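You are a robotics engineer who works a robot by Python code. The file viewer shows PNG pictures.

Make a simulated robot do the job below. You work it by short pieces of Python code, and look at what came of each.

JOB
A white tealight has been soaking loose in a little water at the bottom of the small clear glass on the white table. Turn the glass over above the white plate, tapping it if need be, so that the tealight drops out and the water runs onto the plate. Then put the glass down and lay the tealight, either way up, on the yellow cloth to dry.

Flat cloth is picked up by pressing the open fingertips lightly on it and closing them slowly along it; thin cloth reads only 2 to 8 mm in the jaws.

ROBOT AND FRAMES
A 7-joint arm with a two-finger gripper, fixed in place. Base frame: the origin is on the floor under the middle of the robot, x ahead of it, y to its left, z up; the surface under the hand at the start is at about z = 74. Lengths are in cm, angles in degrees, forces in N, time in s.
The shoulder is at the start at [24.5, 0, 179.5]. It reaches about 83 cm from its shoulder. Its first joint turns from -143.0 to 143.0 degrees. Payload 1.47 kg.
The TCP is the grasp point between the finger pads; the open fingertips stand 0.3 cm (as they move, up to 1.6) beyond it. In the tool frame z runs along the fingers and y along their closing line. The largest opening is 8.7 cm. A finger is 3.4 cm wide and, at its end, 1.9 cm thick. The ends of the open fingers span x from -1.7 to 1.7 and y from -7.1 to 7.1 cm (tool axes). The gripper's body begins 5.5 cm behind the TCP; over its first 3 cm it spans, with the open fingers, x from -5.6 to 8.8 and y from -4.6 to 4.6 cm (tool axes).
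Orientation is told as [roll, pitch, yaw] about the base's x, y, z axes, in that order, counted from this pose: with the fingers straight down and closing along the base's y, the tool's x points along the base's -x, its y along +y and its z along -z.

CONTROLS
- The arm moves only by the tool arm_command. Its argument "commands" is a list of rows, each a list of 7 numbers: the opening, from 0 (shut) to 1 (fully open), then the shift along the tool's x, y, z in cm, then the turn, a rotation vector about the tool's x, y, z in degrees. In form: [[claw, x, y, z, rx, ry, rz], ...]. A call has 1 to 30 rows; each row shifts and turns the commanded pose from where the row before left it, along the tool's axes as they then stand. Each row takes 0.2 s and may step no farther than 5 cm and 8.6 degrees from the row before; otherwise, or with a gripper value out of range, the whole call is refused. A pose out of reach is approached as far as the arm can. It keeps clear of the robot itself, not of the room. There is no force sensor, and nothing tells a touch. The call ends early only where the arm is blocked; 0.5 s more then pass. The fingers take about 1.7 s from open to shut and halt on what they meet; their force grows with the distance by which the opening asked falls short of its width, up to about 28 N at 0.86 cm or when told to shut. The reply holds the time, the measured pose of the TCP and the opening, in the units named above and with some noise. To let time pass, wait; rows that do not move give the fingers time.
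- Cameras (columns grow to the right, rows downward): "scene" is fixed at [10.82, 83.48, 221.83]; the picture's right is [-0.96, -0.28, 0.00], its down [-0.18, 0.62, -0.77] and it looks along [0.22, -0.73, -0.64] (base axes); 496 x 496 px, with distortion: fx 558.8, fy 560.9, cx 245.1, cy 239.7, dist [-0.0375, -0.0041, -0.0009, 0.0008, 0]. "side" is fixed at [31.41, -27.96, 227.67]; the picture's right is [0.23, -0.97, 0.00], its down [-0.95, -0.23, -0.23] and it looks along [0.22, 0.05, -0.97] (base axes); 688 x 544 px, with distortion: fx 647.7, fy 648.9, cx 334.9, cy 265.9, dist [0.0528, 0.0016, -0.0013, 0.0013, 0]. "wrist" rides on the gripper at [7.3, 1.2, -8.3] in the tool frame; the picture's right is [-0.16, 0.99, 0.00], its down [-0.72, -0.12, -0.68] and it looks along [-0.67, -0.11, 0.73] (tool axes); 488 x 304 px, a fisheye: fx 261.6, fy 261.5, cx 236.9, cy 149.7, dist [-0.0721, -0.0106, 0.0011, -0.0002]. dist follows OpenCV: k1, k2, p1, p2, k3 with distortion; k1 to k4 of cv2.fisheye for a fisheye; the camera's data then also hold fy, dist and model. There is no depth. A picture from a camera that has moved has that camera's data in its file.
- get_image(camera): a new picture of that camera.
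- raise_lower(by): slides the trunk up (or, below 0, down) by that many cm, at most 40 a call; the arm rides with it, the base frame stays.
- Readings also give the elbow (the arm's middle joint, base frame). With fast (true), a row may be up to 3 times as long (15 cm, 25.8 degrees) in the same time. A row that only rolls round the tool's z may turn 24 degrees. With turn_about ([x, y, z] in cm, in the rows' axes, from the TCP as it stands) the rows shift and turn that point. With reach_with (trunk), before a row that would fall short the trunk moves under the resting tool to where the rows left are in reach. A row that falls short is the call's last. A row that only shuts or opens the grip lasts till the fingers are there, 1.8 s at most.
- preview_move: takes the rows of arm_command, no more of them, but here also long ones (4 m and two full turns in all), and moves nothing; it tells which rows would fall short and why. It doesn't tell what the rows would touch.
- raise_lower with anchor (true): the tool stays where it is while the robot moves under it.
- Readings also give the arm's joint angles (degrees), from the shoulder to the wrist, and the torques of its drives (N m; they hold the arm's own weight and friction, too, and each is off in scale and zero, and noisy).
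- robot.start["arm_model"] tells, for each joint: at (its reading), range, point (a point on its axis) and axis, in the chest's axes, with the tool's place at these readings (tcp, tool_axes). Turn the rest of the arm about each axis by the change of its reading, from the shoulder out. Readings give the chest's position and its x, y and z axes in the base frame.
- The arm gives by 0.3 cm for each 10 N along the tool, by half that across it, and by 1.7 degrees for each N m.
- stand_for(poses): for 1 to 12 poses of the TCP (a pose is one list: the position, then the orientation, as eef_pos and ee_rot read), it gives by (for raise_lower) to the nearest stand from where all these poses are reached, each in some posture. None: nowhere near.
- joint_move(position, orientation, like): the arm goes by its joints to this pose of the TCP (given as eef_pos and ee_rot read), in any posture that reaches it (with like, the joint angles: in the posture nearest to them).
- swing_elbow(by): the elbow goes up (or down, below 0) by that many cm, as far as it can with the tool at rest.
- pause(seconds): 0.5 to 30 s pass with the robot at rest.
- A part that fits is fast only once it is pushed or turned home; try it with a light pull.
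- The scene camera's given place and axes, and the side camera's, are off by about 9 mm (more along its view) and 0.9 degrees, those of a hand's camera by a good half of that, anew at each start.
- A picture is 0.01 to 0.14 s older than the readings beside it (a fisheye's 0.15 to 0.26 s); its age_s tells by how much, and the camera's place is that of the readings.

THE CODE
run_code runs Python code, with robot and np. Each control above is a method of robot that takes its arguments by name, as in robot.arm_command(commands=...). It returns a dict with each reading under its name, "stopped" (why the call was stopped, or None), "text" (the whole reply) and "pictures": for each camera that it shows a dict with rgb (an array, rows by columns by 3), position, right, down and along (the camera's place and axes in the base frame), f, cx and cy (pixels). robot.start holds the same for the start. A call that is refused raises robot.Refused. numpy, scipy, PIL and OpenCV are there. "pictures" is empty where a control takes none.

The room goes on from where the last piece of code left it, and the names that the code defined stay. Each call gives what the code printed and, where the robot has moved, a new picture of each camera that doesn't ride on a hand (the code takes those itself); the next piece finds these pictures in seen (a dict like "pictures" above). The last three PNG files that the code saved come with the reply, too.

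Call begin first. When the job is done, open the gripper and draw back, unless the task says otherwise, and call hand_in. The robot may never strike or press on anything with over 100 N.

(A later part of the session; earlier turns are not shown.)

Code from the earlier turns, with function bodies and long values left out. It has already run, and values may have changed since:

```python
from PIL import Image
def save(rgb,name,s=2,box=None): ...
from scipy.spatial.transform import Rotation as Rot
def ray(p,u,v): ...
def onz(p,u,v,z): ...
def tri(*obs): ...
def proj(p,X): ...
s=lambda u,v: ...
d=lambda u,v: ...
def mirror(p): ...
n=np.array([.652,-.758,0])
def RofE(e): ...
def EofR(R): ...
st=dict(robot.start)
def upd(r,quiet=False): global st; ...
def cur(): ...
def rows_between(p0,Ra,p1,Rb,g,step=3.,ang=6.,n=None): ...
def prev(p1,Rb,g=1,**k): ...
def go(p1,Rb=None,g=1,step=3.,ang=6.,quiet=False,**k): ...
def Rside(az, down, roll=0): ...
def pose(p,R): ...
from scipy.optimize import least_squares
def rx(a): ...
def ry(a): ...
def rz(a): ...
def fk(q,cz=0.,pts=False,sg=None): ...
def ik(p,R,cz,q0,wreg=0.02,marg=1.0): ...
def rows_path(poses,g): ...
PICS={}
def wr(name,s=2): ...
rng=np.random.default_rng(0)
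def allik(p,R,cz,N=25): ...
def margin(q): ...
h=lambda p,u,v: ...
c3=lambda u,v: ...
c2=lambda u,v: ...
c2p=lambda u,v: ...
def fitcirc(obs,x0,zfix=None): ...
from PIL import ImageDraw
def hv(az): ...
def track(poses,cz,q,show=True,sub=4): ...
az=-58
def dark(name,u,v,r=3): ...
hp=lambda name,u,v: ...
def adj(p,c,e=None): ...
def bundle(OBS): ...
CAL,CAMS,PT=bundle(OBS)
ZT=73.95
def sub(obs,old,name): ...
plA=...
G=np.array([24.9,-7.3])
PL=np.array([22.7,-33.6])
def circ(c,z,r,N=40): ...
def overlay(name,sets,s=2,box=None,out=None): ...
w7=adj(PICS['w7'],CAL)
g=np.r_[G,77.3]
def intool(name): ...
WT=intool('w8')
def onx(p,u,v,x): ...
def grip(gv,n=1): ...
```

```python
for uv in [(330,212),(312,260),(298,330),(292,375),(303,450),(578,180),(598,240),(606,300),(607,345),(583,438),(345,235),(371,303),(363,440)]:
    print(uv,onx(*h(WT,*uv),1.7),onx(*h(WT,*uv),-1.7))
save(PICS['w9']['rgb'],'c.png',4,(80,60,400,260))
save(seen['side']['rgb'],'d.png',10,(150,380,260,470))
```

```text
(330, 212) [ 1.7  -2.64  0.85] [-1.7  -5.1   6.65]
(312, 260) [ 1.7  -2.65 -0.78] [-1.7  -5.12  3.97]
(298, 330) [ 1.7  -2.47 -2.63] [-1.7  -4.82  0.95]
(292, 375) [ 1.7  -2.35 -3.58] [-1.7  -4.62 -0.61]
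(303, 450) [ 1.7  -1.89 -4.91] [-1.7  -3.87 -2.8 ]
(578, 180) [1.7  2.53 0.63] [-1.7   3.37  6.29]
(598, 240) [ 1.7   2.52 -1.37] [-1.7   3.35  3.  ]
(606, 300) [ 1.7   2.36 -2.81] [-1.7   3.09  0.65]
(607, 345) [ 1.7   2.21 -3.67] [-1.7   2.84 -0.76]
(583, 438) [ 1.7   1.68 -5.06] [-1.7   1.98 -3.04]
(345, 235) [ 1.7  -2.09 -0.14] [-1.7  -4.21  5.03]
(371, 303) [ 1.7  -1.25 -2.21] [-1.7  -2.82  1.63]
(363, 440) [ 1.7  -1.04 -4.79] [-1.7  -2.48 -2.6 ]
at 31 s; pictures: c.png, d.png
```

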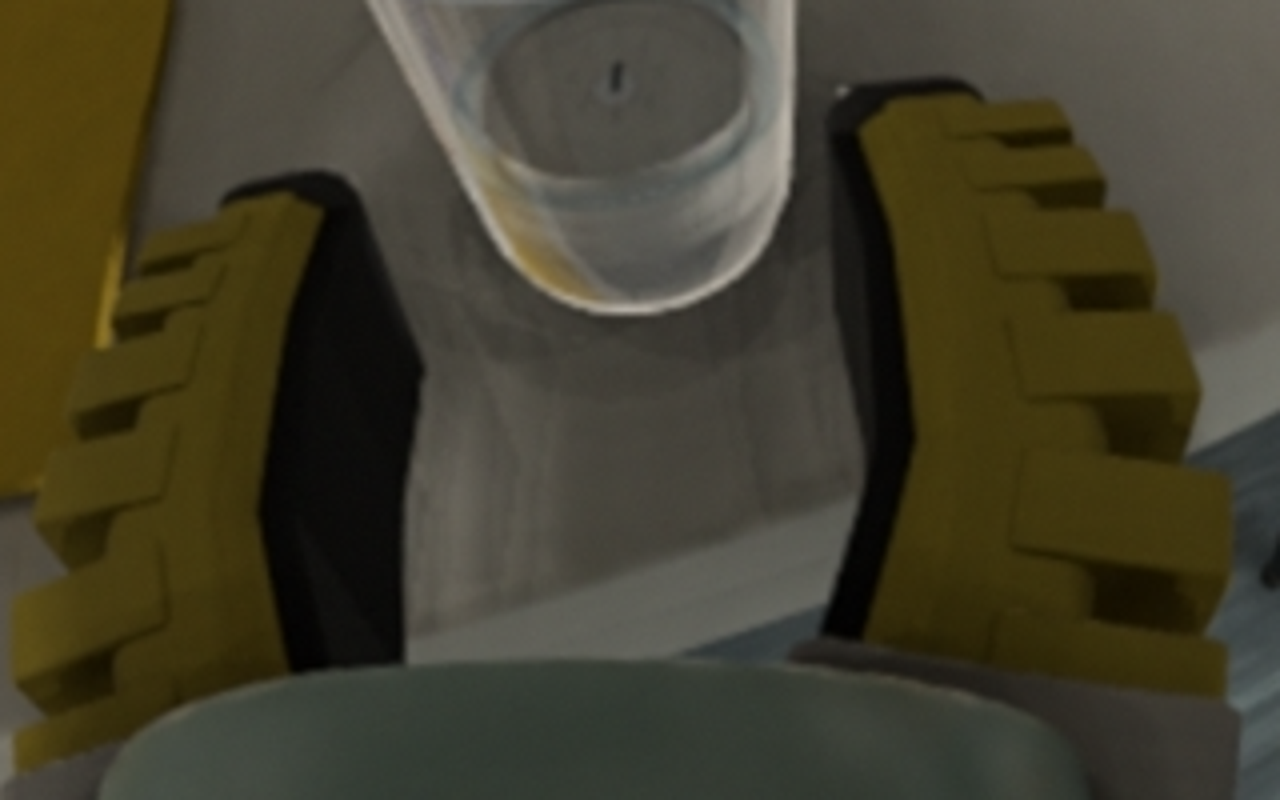

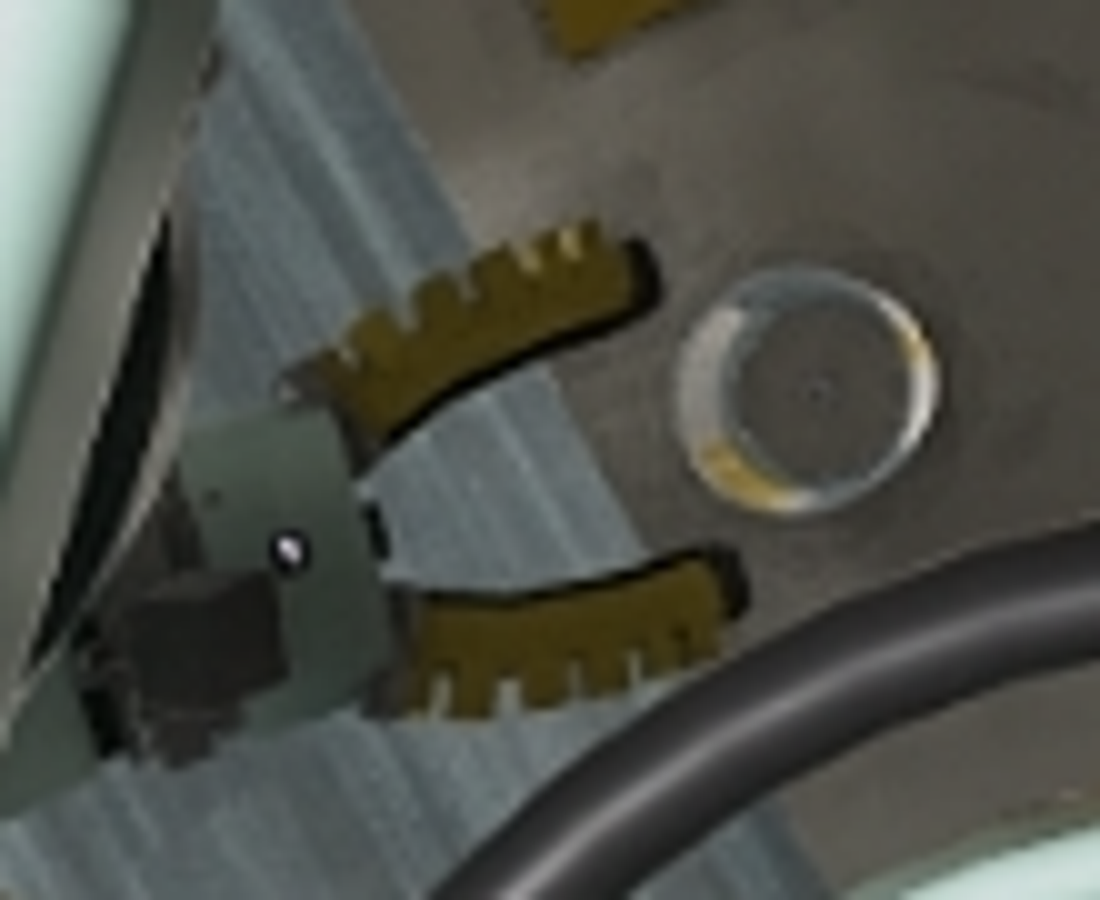

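```python
grip(.9,2)
g=np.r_[G,77.35]+.4*hv(az)
go(g,Rside(az,15),g=.9,step=.8)
upd(robot.pause(seconds=.5),True)
wr('w10');overlay('w10',[circ(G,80.3,2.66),circ(G,74,2.23),[cur()[0]]])
save(robot.get_image(camera='side')['pictures']['side']['rgb'],'d.png',10,(150,380,260,470))
print(cur()[1].T@(np.r_[G,77.35]-cur()[0]), st['joint torques'])
```

```text
t 32.4 pos [22.63, -3.46, 77.3] rot [-0.7, 75.1, 121.5] grip 7.84 q [-82.0, 12.0, -14.8, -8.0, -25.7, -30.6, 18.6] chest [-0.0, 0.03, 129.81]  
t 34.3 pos [24.98, -7.76, 77.44] rot [1.1, 75.0, 123.2] grip 7.84 q [-82.0, 12.9, -13.5, -12.5, -26.9, -25.4, 22.6] chest [-0.0, 0.04, 129.81]  
[-0.19 -0.19 -0.39] [-0.31, 2.56, -2.08, -1.88, 0.73, -0.97, 0.0]
at 35 s; pictures: scene, side, w10.png, d.png
```

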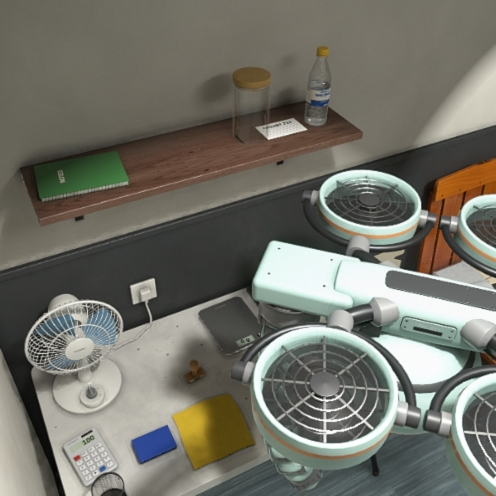

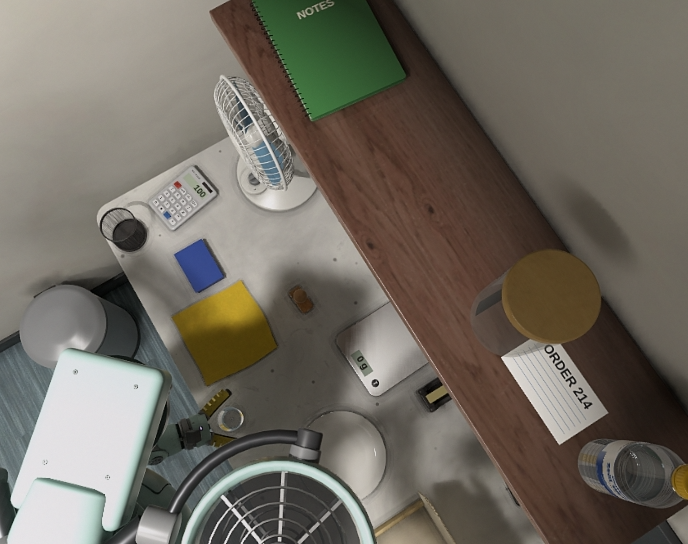

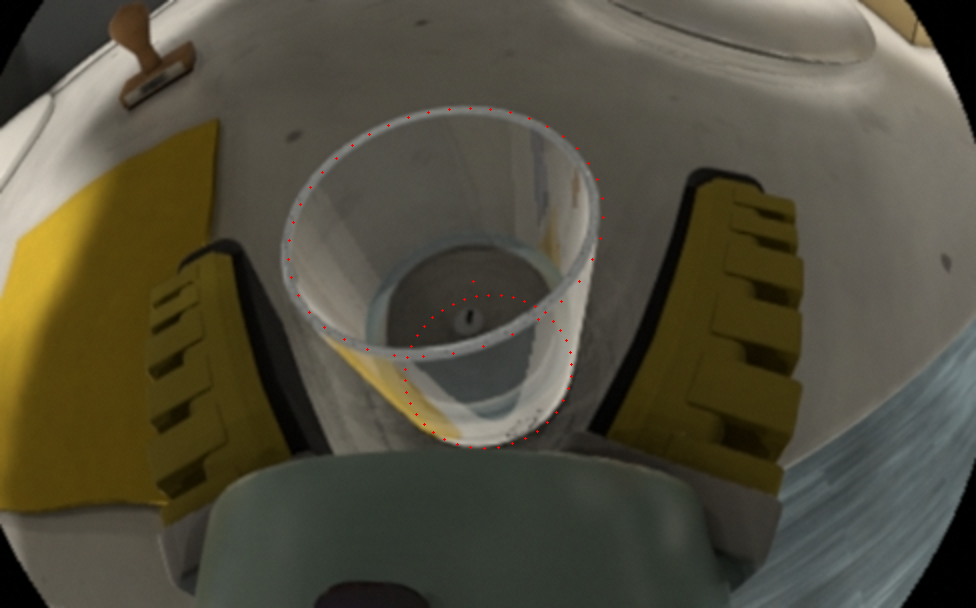

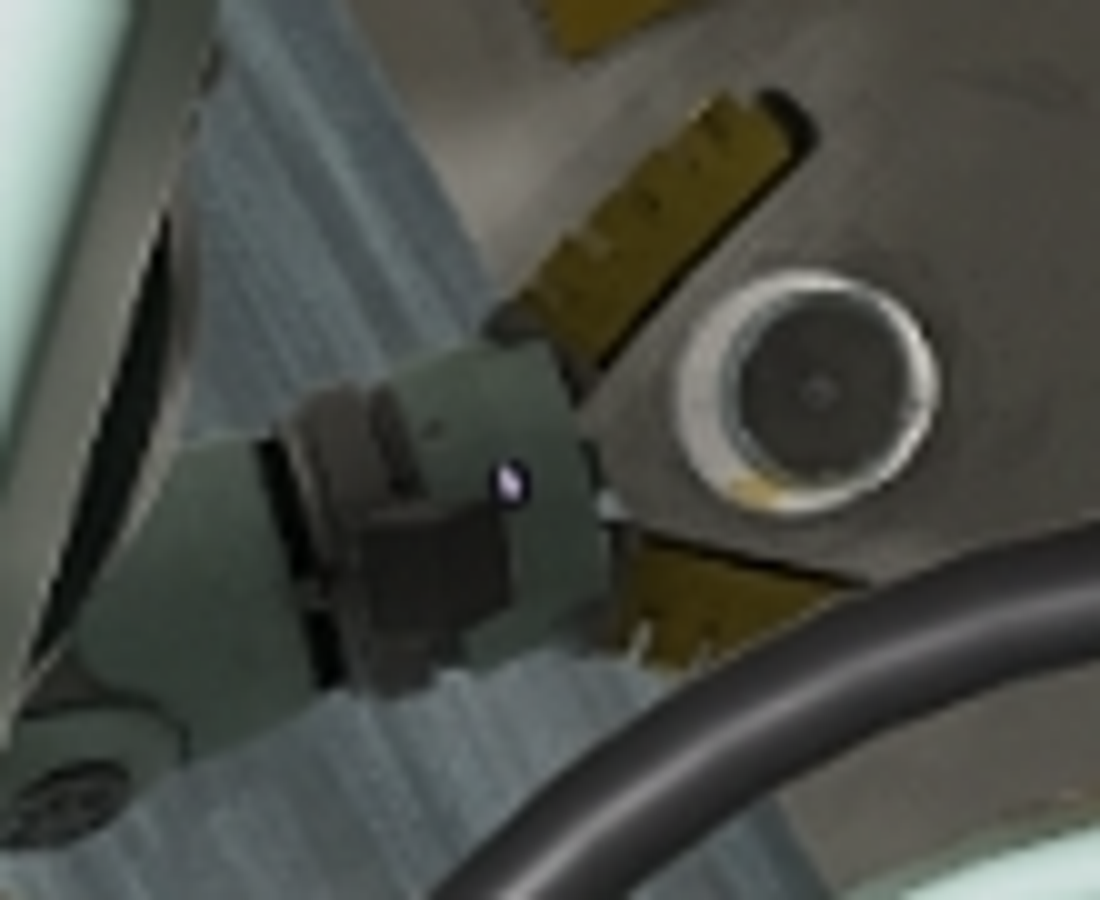

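```python
upd(robot.arm_command(commands=[[.9,0,-.22,0,0,0,0],[.9,0,0,0,0,0,0]]))
grip(.65,2);grip(.56,2);grip(.46,4)
upd(robot.pause(seconds=.5),True)
GRASP=cur();GRASP_CH=st['chest position'][2]
wr('w11');overlay('w11',[circ(G,80.3,2.66),circ(G,74,2.23),[cur()[0]]])
save(robot.get_image(camera='side')['pictures']['side']['rgb'],'d.png',10,(150,380,260,470))
print(cur()[1].T@(np.r_[G,77.35]-cur()[0]), st['joint torques'],st['grip_width'])
```

```text
t 35.2 pos [25.2, -7.51, 77.44] rot [0.8, 74.9, 123.0] grip 7.84 q [-82.0, 12.8, -13.2, -12.4, -27.1, -25.5, 22.2] chest [-0.0, 0.03, 129.81]  
t 36.4 pos [25.19, -7.52, 77.44] rot [0.9, 74.9, 123.1] grip 5.82 q [-82.0, 12.8, -13.2, -12.4, -27.1, -25.5, 22.2] chest [-0.0, 0.03, 129.81]  
t 37.4 pos [25.19, -7.52, 77.44] rot [0.9, 74.9, 123.1] grip 4.96 q [-82.0, 12.8, -13.2, -12.4, -27.1, -25.5, 22.2] chest [-0.0, 0.03, 129.81]  
t 39.0 pos [25.19, -7.52, 77.42] rot [0.9, 74.9, 123.1] grip 4.96 q [-82.0, 12.8, -13.2, -12.3, -27.1, -25.5, 22.2] chest [-0.0, 0.03, 129.81]  
[-0.17  0.13 -0.31] [-0.27, 1.7, -1.7, -2.63, 0.76, -1.46, 0.0] 4.96
at 40 s; pictures: scene, side, w11.png, d.png
```

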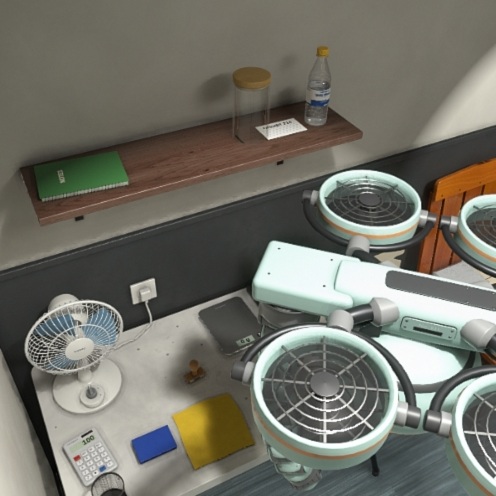

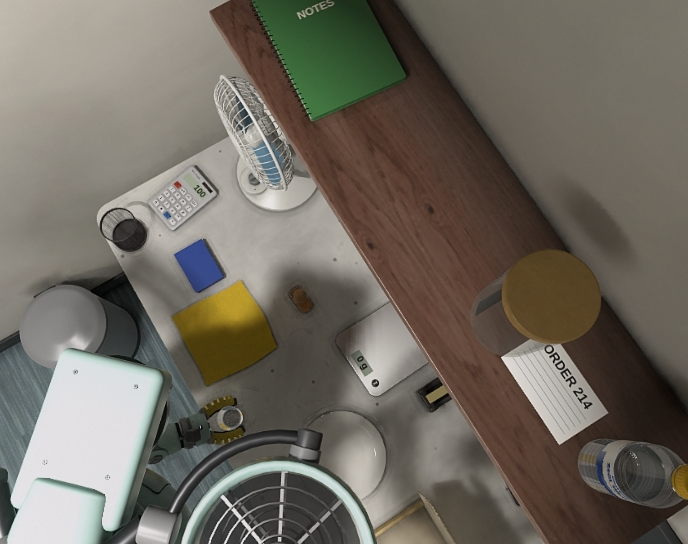

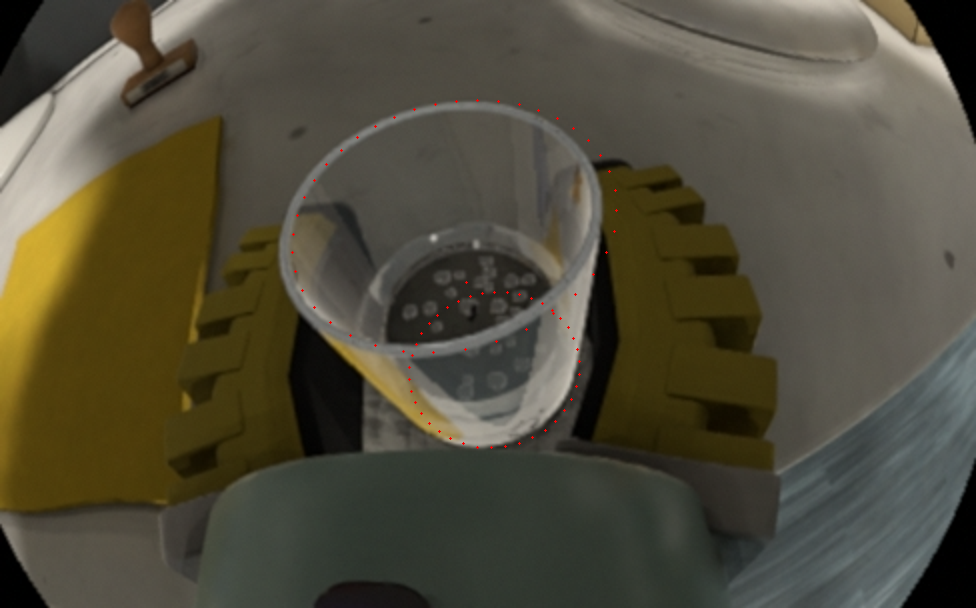

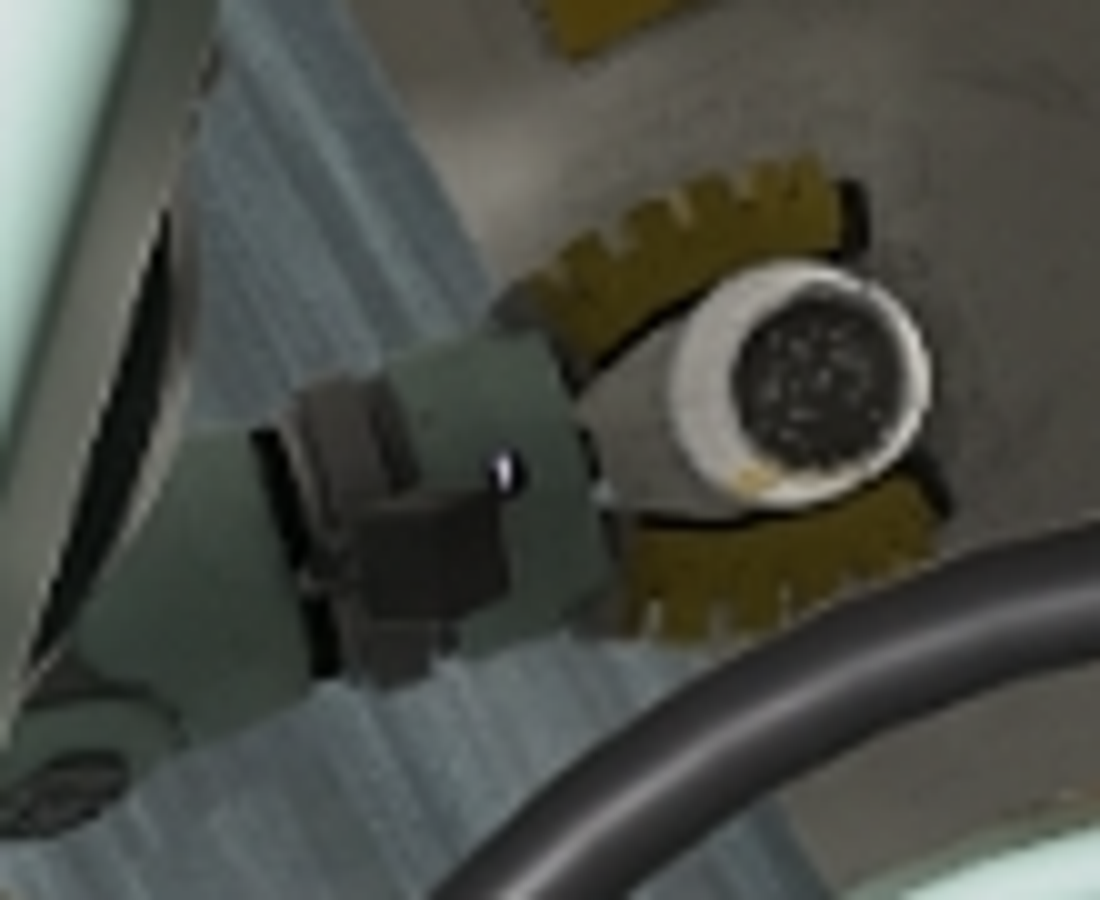

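```python
GV=.46
go(cur()[0]+[0,0,1.0],g=GV,step=.35)
upd(robot.raise_lower(by=6.5))
upd(robot.pause(seconds=.5),True)
wr('w12')
def rim_tool(name,pts,x0=None):
    WT=intool(name);Rg=GRASP[1]
    up=Rg.T@np.array([0,0,1.])
    def f(x):
        c=x[:3];a=up+np.array([0,x[3],x[4]]);a/=np.linalg.norm(a);res=[]
        for u,v in pts:
            o,d_=ray(*h(WT,u,v));X=o+d_*((c-o)@a)/(d_@a);res.append(np.linalg.norm(X-c)-2.62)
        return res
    r=least_squares(f,np.r_[up*2.9,0,0]);return r.x,np.abs(r.fun).max()
print(st['grip_width'])
```

```text
t 44.6 pos [25.16, -7.52, 78.44] rot [0.8, 74.9, 123.0] grip 4.96 q [-81.2, 13.9, -14.2, -13.9, -25.8, -24.6, 23.8] chest [-0.0, 0.03, 129.81]  
t 46.0 pos [25.17, -7.55, 84.97] rot [0.9, 74.9, 123.2] grip 4.96 q [-80.4, 14.2, -14.7, -14.4, -25.7, -24.3, 24.5] chest [0.06, -0.07, 135.93]  
4.96
at 47 s; pictures: scene, side, w12.png
```

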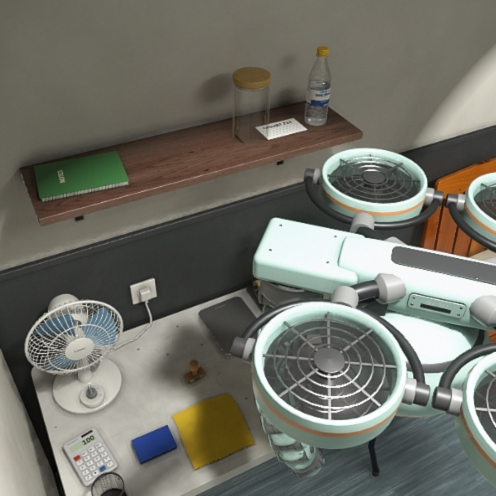

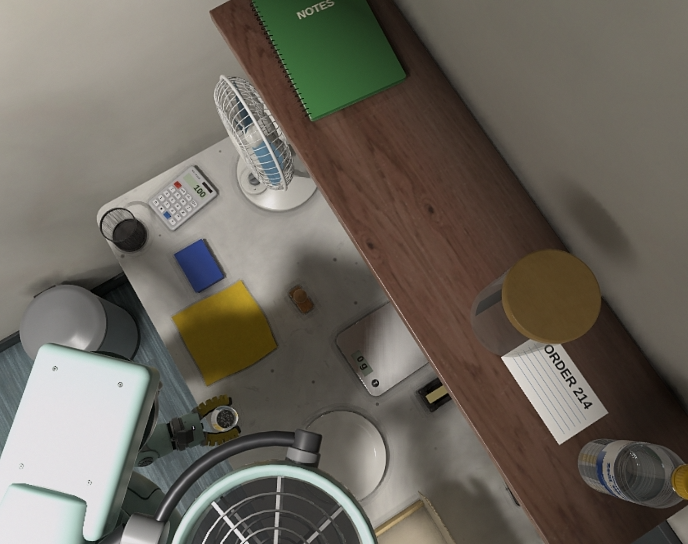

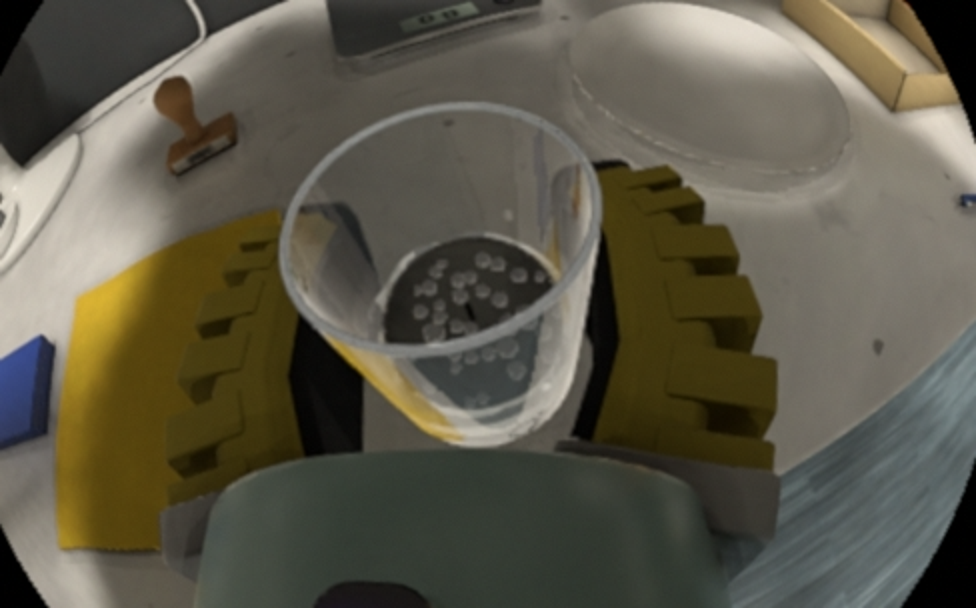

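```python
w12=adj(PICS['w12'],CAL)
pl12=[h(w12,*a) for a in [(571,50),(590,16),(640,2),(700,8),(780,42),(830,85),(850,125),(835,160),(790,174),(720,165),(640,132),(590,92)]]
print('plate',fitcirc(pl12+plA[:13],[23,-32,76,10]),fitcirc(pl12,[23,-32,76,10],75.9))
print('box',onz(*h(w12,895,110),ZT),onz(*h(w12,785,10),ZT),onz(*h(CAMS['w2'],724,100),ZT),onz(*h(CAMS['w2'],632,35),ZT))
Rg=GRASP[1];UP=Rg.T@[0,0,1.];RIMC=UP*2.88+np.array([-.08,0,-.33]);BOTC=RIMC-UP*6.35
e1=np.array([0,1.,0]);e1-=UP*(e1@UP);e1/=np.linalg.norm(e1);e2=np.cross(UP,e1)
aa=np.linspace(0,2*np.pi,36,endpoint=False)
RIM=RIMC+2.66*(np.outer(np.cos(aa),e1)+np.outer(np.sin(aa),e2));BOT=BOTC+2.23*(np.outer(np.cos(aa),e1)+np.outer(np.sin(aa),e2))
sph=rng.normal(size=(200,3));sph/=np.linalg.norm(sph,axis=1)[:,None]
HAND=np.array([[x,y*sg_,z] for x in(-1.8,1.8) for sg_ in(-1,1) for y,z in[(4.4,1.4),(4.9,0),(5.3,-2),(5.3,-4),(4.8,-6),(4.6,-8.5)]]+[[4.3*np.cos(a),4.3*np.sin(a),z] for a in aa for z in(-5.5,-8,-10,-12,-15,-18,-20)]+[[-5.6,y,z] for y in(-2,2) for z in(-7.2,-12)])
CAMB=np.array([8.2,1.35,-9.25])+2.4*sph
ALL=np.r_[HAND,CAMB,RIM,BOT]
def floor(X):
    r_=np.linalg.norm(X[:,:2]-PL,axis=1)
    return np.where(r_>11.2,ZT,np.interp(r_,[6.5,9.2],[74.6,76.0]))
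def pourpose(ro,dn=15,azp=-75,clear=1.2,back=1.8):
    R=Rside(azp,dn,-ro);Rm=RIM@R.T
    if ro<30: lip=Rm[np.argmin(RIM[:,1])]
    else: lip=Rm[np.argmin(Rm[:,2])]
    a=R@UP;ah=a[:2]/max(np.linalg.norm(a[:2]),.5) if ro>=30 else hv(azp+90)[:2]
    xy=PL-back*ah-lip[:2]
    X=ALL@R.T+np.r_[xy,0];z=np.max(floor(X)-X[:,2])+clear
    return np.r_[xy,z],R,z+lip[2],np.degrees(np.arccos(a[2]))
for ro in range(0,181,15):
    p,R,lz,tl=pourpose(ro);print(ro,p,'lip z %.1f tilt %.0f'%(lz,tl))
```

```text
plate (array([ 22.82, -33.93,  75.62,  10.1 ]), np.float64(0.8745774399063624)) (array([ 23.02, -33.45,  75.9 ,   9.88]), np.float64(0.6768913862681476))
box [  6.34 -42.97  73.95] [ 17.57 -54.6   73.95] [  6.02 -43.16  73.95] [ 17.83 -54.16  73.95]
0 [ 18.49 -35.08  80.75] lip z 83.6 tilt 0
15 [ 17.95 -35.44  81.04] lip z 83.2 tilt 14
30 [ 17.74 -35.87  80.99] lip z 82.3 tilt 29
45 [ 17.46 -35.8   80.53] lip z 80.8 tilt 43
60 [ 17.64 -36.1   80.77] lip z 80.1 tilt 58
75 [ 18.07 -36.32  80.82] lip z 79.3 tilt 72
90 [ 18.73 -36.47  80.53] lip z 78.2 tilt 86
105 [ 19.34 -36.15  80.82] lip z 77.8 tilt 100
120 [ 20.34 -36.17  80.77] lip z 77.3 tilt 113
135 [ 21.15 -35.81  81.87] lip z 78.2 tilt 126
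150 [ 22.05 -35.5   83.4 ] lip z 79.6 tilt 138
165 [ 22.68 -35.07  84.51] lip z 80.8 tilt 146
180 [ 23.   -34.8   85.11] lip z 81.4 tilt 150
at 47 s; pictures: none, as the robot has not moved
```

```python
PL=np.array([22.8,-33.7])
def smooth(p1,Rb,gv,N):
    p0,Ra=cur();rv=Rot.from_matrix(Ra.T@Rb).as_rotvec()
    ss=[(1-np.cos(np.pi*i/N))/2 for i in range(1,N+1)]
    return rows_path([(p0+(np.array(p1)-p0)*s_,Ra@Rot.from_rotvec(rv*s_).as_matrix()) for s_ in ss],gv)
rows=smooth([19.5,-34.5,85],Rside(-75,15),GV,26)
pv=robot.preview_move(commands=rows);print(pv['text'])
if 'every row is in reach' in pv['text']:
    upd(robot.arm_command(commands=rows));upd(robot.pause(seconds=.5),True)
    wr('w13');overlay('w13',[circ(PL,75.9,10.1,60),circ(PL,74.5,.2,4)])
```

```text
every row is in reach
t 55.4 pos [19.41, -34.39, 84.89] rot [-0.2, 74.9, 104.6] grip 4.96 q [-89.2, 2.0, -10.8, -12.5, -28.2, -13.4, 40.5] chest [0.07, -0.06, 135.92]
at 56 s; pictures: scene, side, w13.png
```

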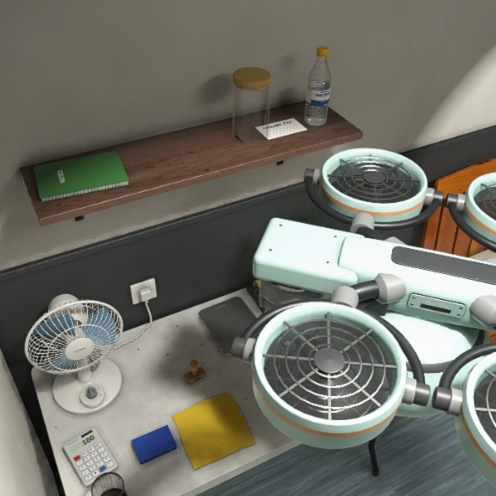

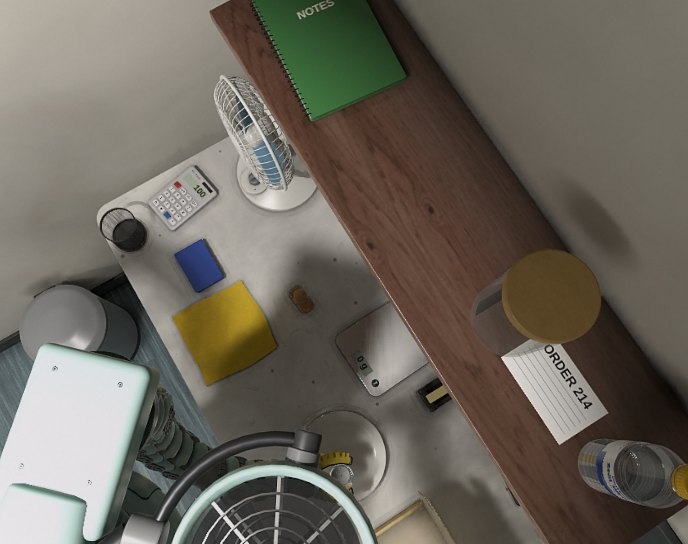

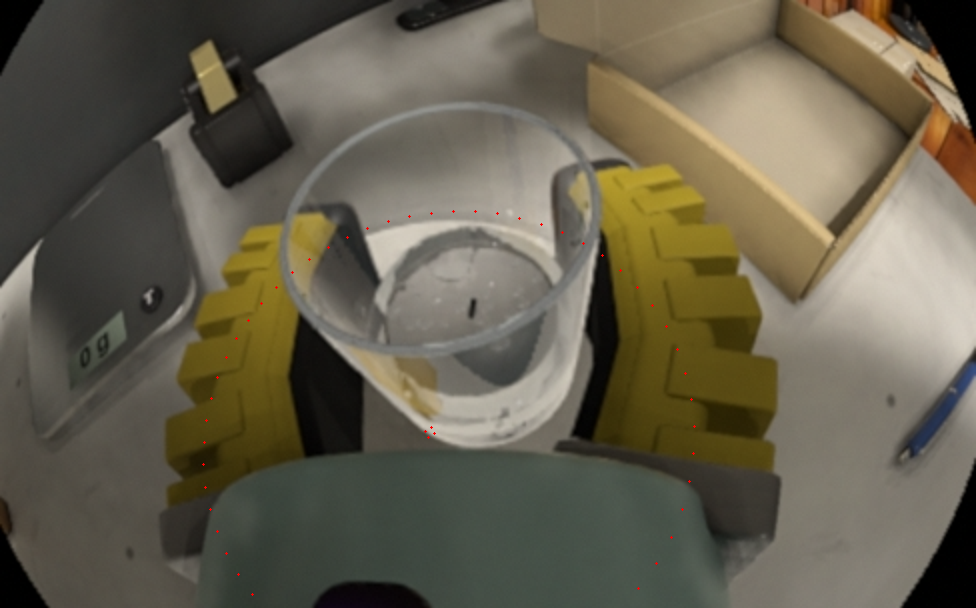

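```python
def pp(ro,dn=15):
    p,R,lz,tl=pourpose(ro,dn,clear=1.5)
    p=p.copy();p[2]+=max(0,78.6-lz);return p,R
for ro in range(60,181,15): print(ro,pp(ro)[0])
rows=smooth(*pp(55),GV,18)
pv=robot.preview_move(commands=rows);print(pv['text'])
if 'every row is in reach' in pv['text']:
    upd(robot.arm_command(commands=rows));upd(robot.pause(seconds=.5),True)
    wr('w14');overlay('w14',[circ(PL,75.9,10.1,60),circ(PL,74.5,.2,4)])
    rows=rows_path([pp(ro) for ro in range(60,181,5)],GV);print(len(rows),robot.preview_move(commands=rows)['text'])
    save(robot.get_image(camera='side')['pictures']['side']['rgb'],'d.png',8,(280,395,410,520))
```

```text
60 [ 17.74 -36.2   81.07]
75 [ 18.17 -36.42  81.12]
90 [ 18.83 -36.57  80.96]
105 [ 19.44 -36.25  81.61]
120 [ 20.44 -36.27  82.05]
135 [ 21.25 -35.91  82.31]
150 [ 22.15 -35.6   83.7 ]
165 [ 22.78 -35.17  84.81]
180 [ 23.1  -34.9   85.41]
every row is in reach
t 63.6 pos [17.67, -36.09, 81.03] rot [71.8, 33.8, -175.2] grip 4.96 q [-66.2, -8.4, -4.8, 1.7, -48.3, -22.6, -34.3] chest [-0.04, 0.06, 135.88]  
25 every row is in reach
at 65 s; pictures: scene, side, w14.png, d.png
```

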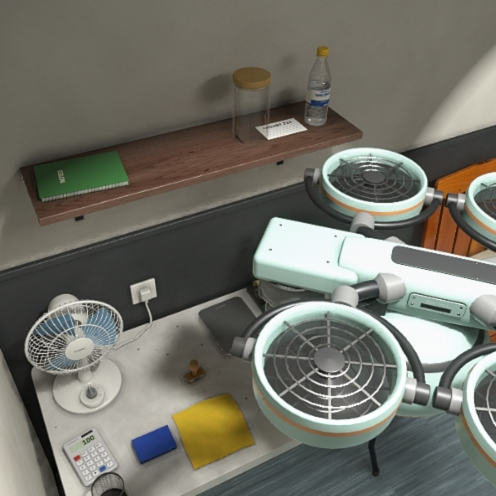

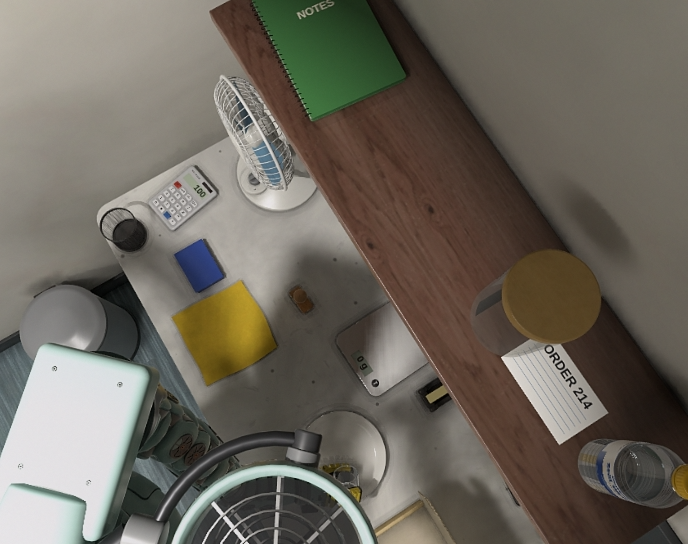

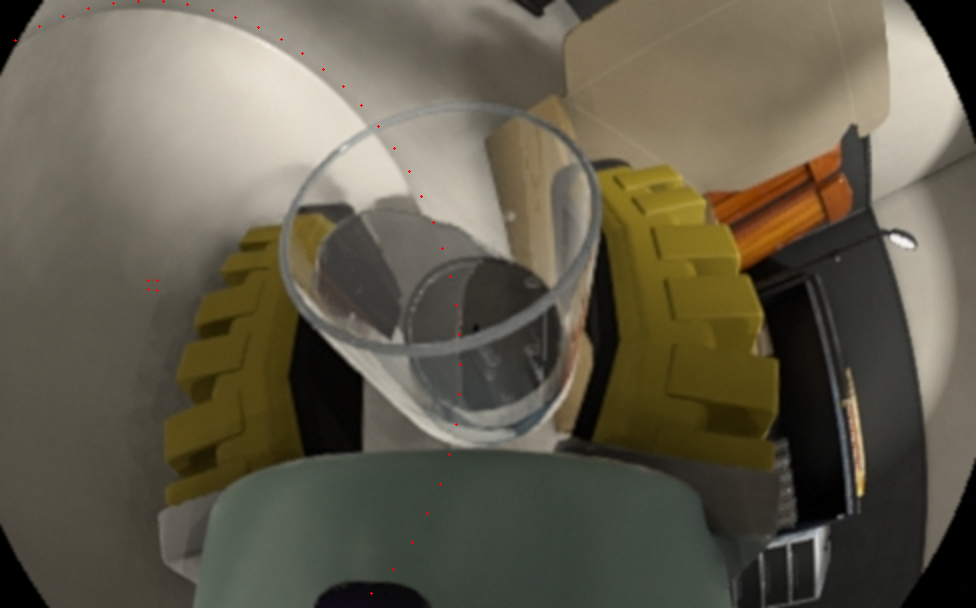

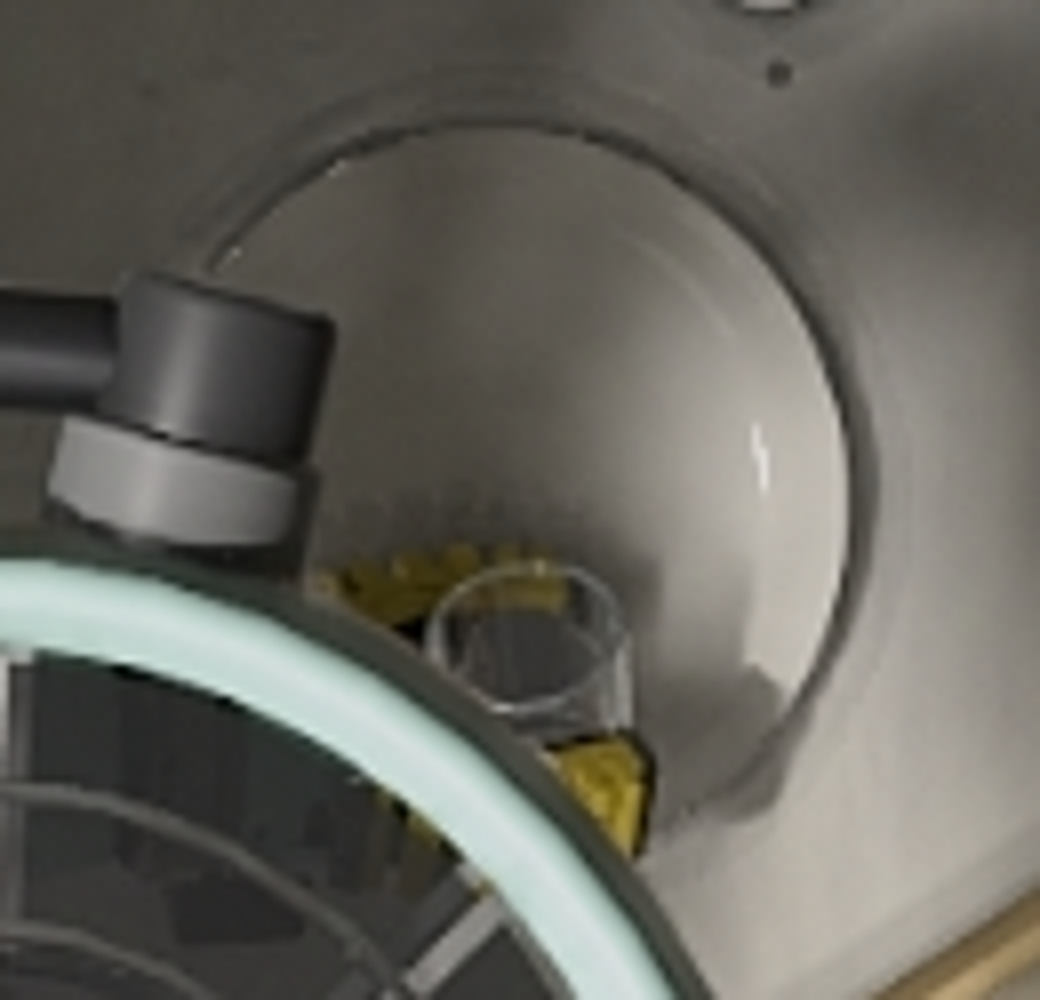

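```python
def side(box=(280,395,410,520),s=8,name='d.png'):
    p=robot.get_image(camera='side')['pictures']['side'];save(p['rgb'],name,s,box);return p
rows=rows_path([pp(ro) for ro in (59,65,72,79,86,92,97,100)],GV)
upd(robot.arm_command(commands=rows));wr('w15a');upd(robot.pause(seconds=1.5),True)
wr('w15');side()
```

```text
t 69.8 pos [19.05, -36.3, 81.24] rot [74.9, -9.7, -162.4] grip 4.96 q [-62.7, -5.4, -2.7, -3.3, -53.3, -19.7, -72.4] chest [-0.03, 0.07, 135.86]
at 72 s; pictures: scene, side, w15a.png, w15.png, d.png
```

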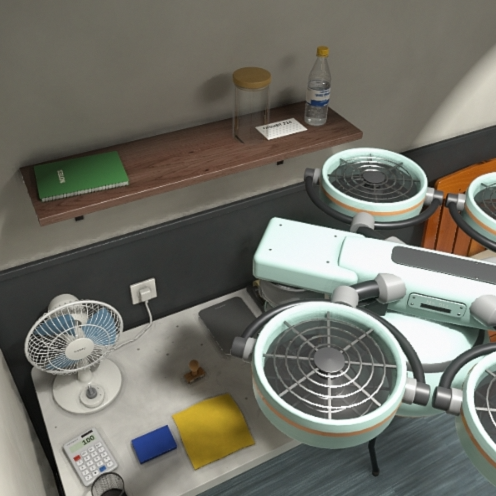

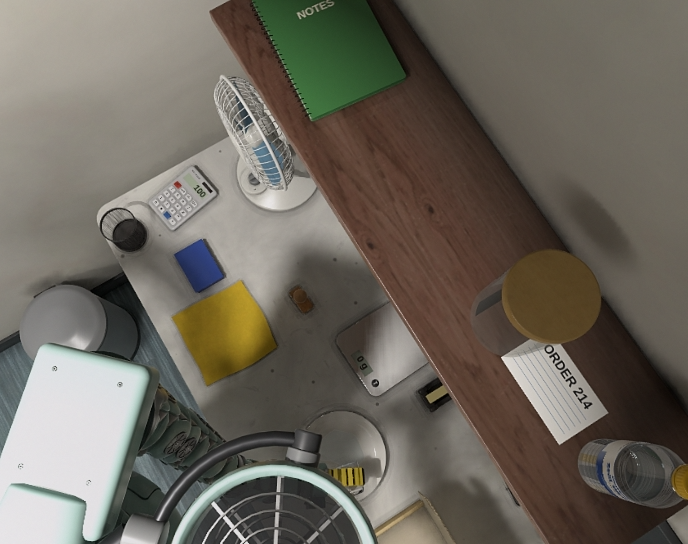

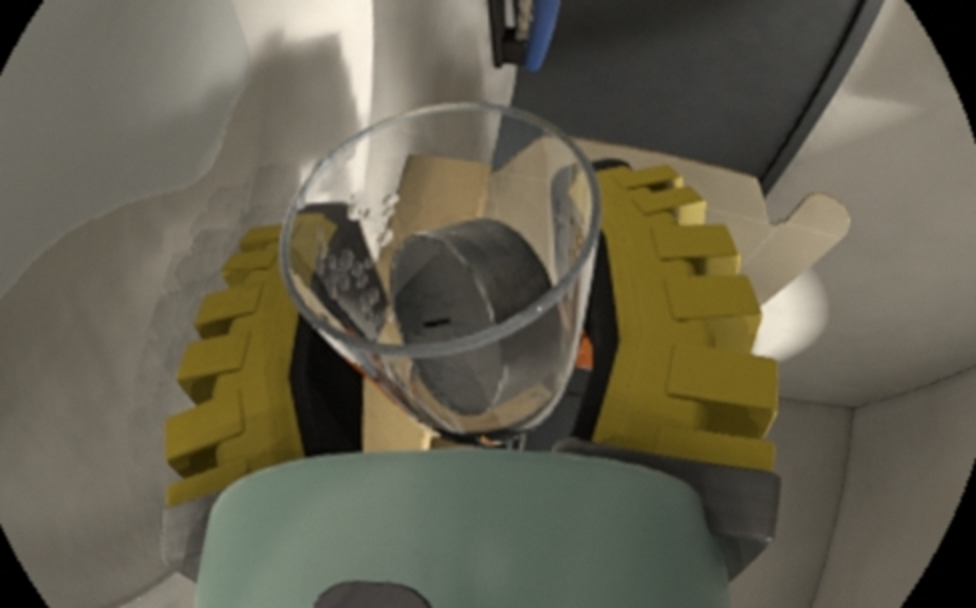

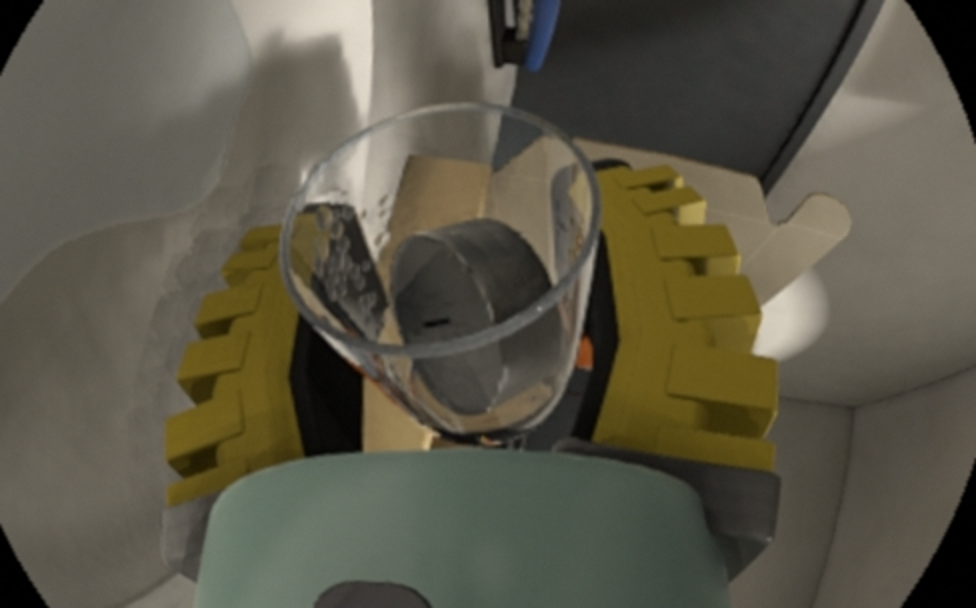

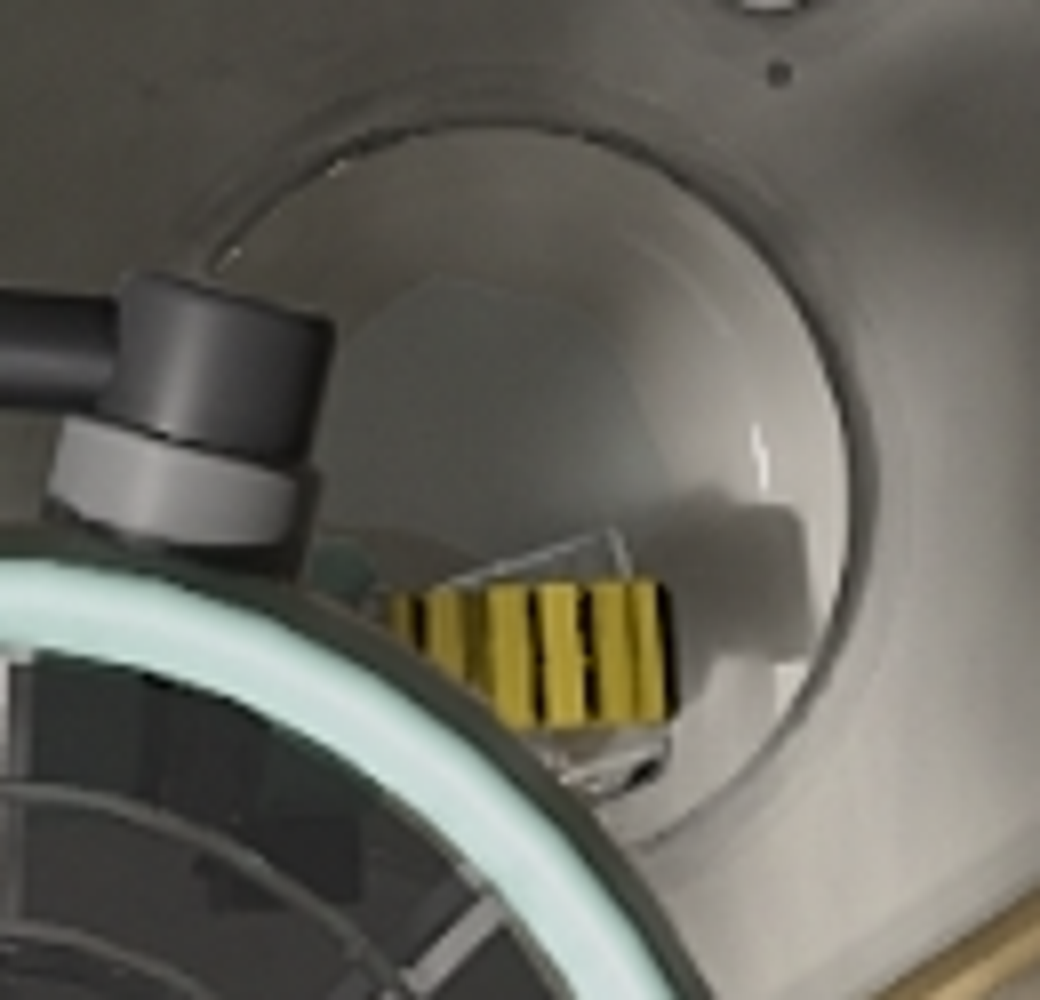

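```python
rows=rows_path([pp(ro) for ro in range(103,128,4)],GV)
upd(robot.arm_command(commands=rows));upd(robot.pause(seconds=1),True);wr('w16a')
rows=rows_path([pp(ro) for ro in range(130,151,4)],GV)
upd(robot.arm_command(commands=rows));upd(robot.pause(seconds=1),True)
wr('w16');side()
```

```text
t 73.5 pos [20.7, -35.85, 82.35] rot [71.1, -35.9, -153.9] grip 4.96 q [-64.1, -2.2, -2.1, -8.2, -56.9, -17.0, -91.2] chest [-0.03, 0.07, 135.86]  
t 76.0 pos [22.27, -35.52, 83.7] rot [62.2, -56.4, -141.1] grip 4.96 q [-65.4, -0.1, -1.5, -11.5, -60.7, -15.4, -107.0] chest [-0.03, 0.06, 135.86]
at 77 s; pictures: scene, side, w16a.png, w16.png, d.png
```

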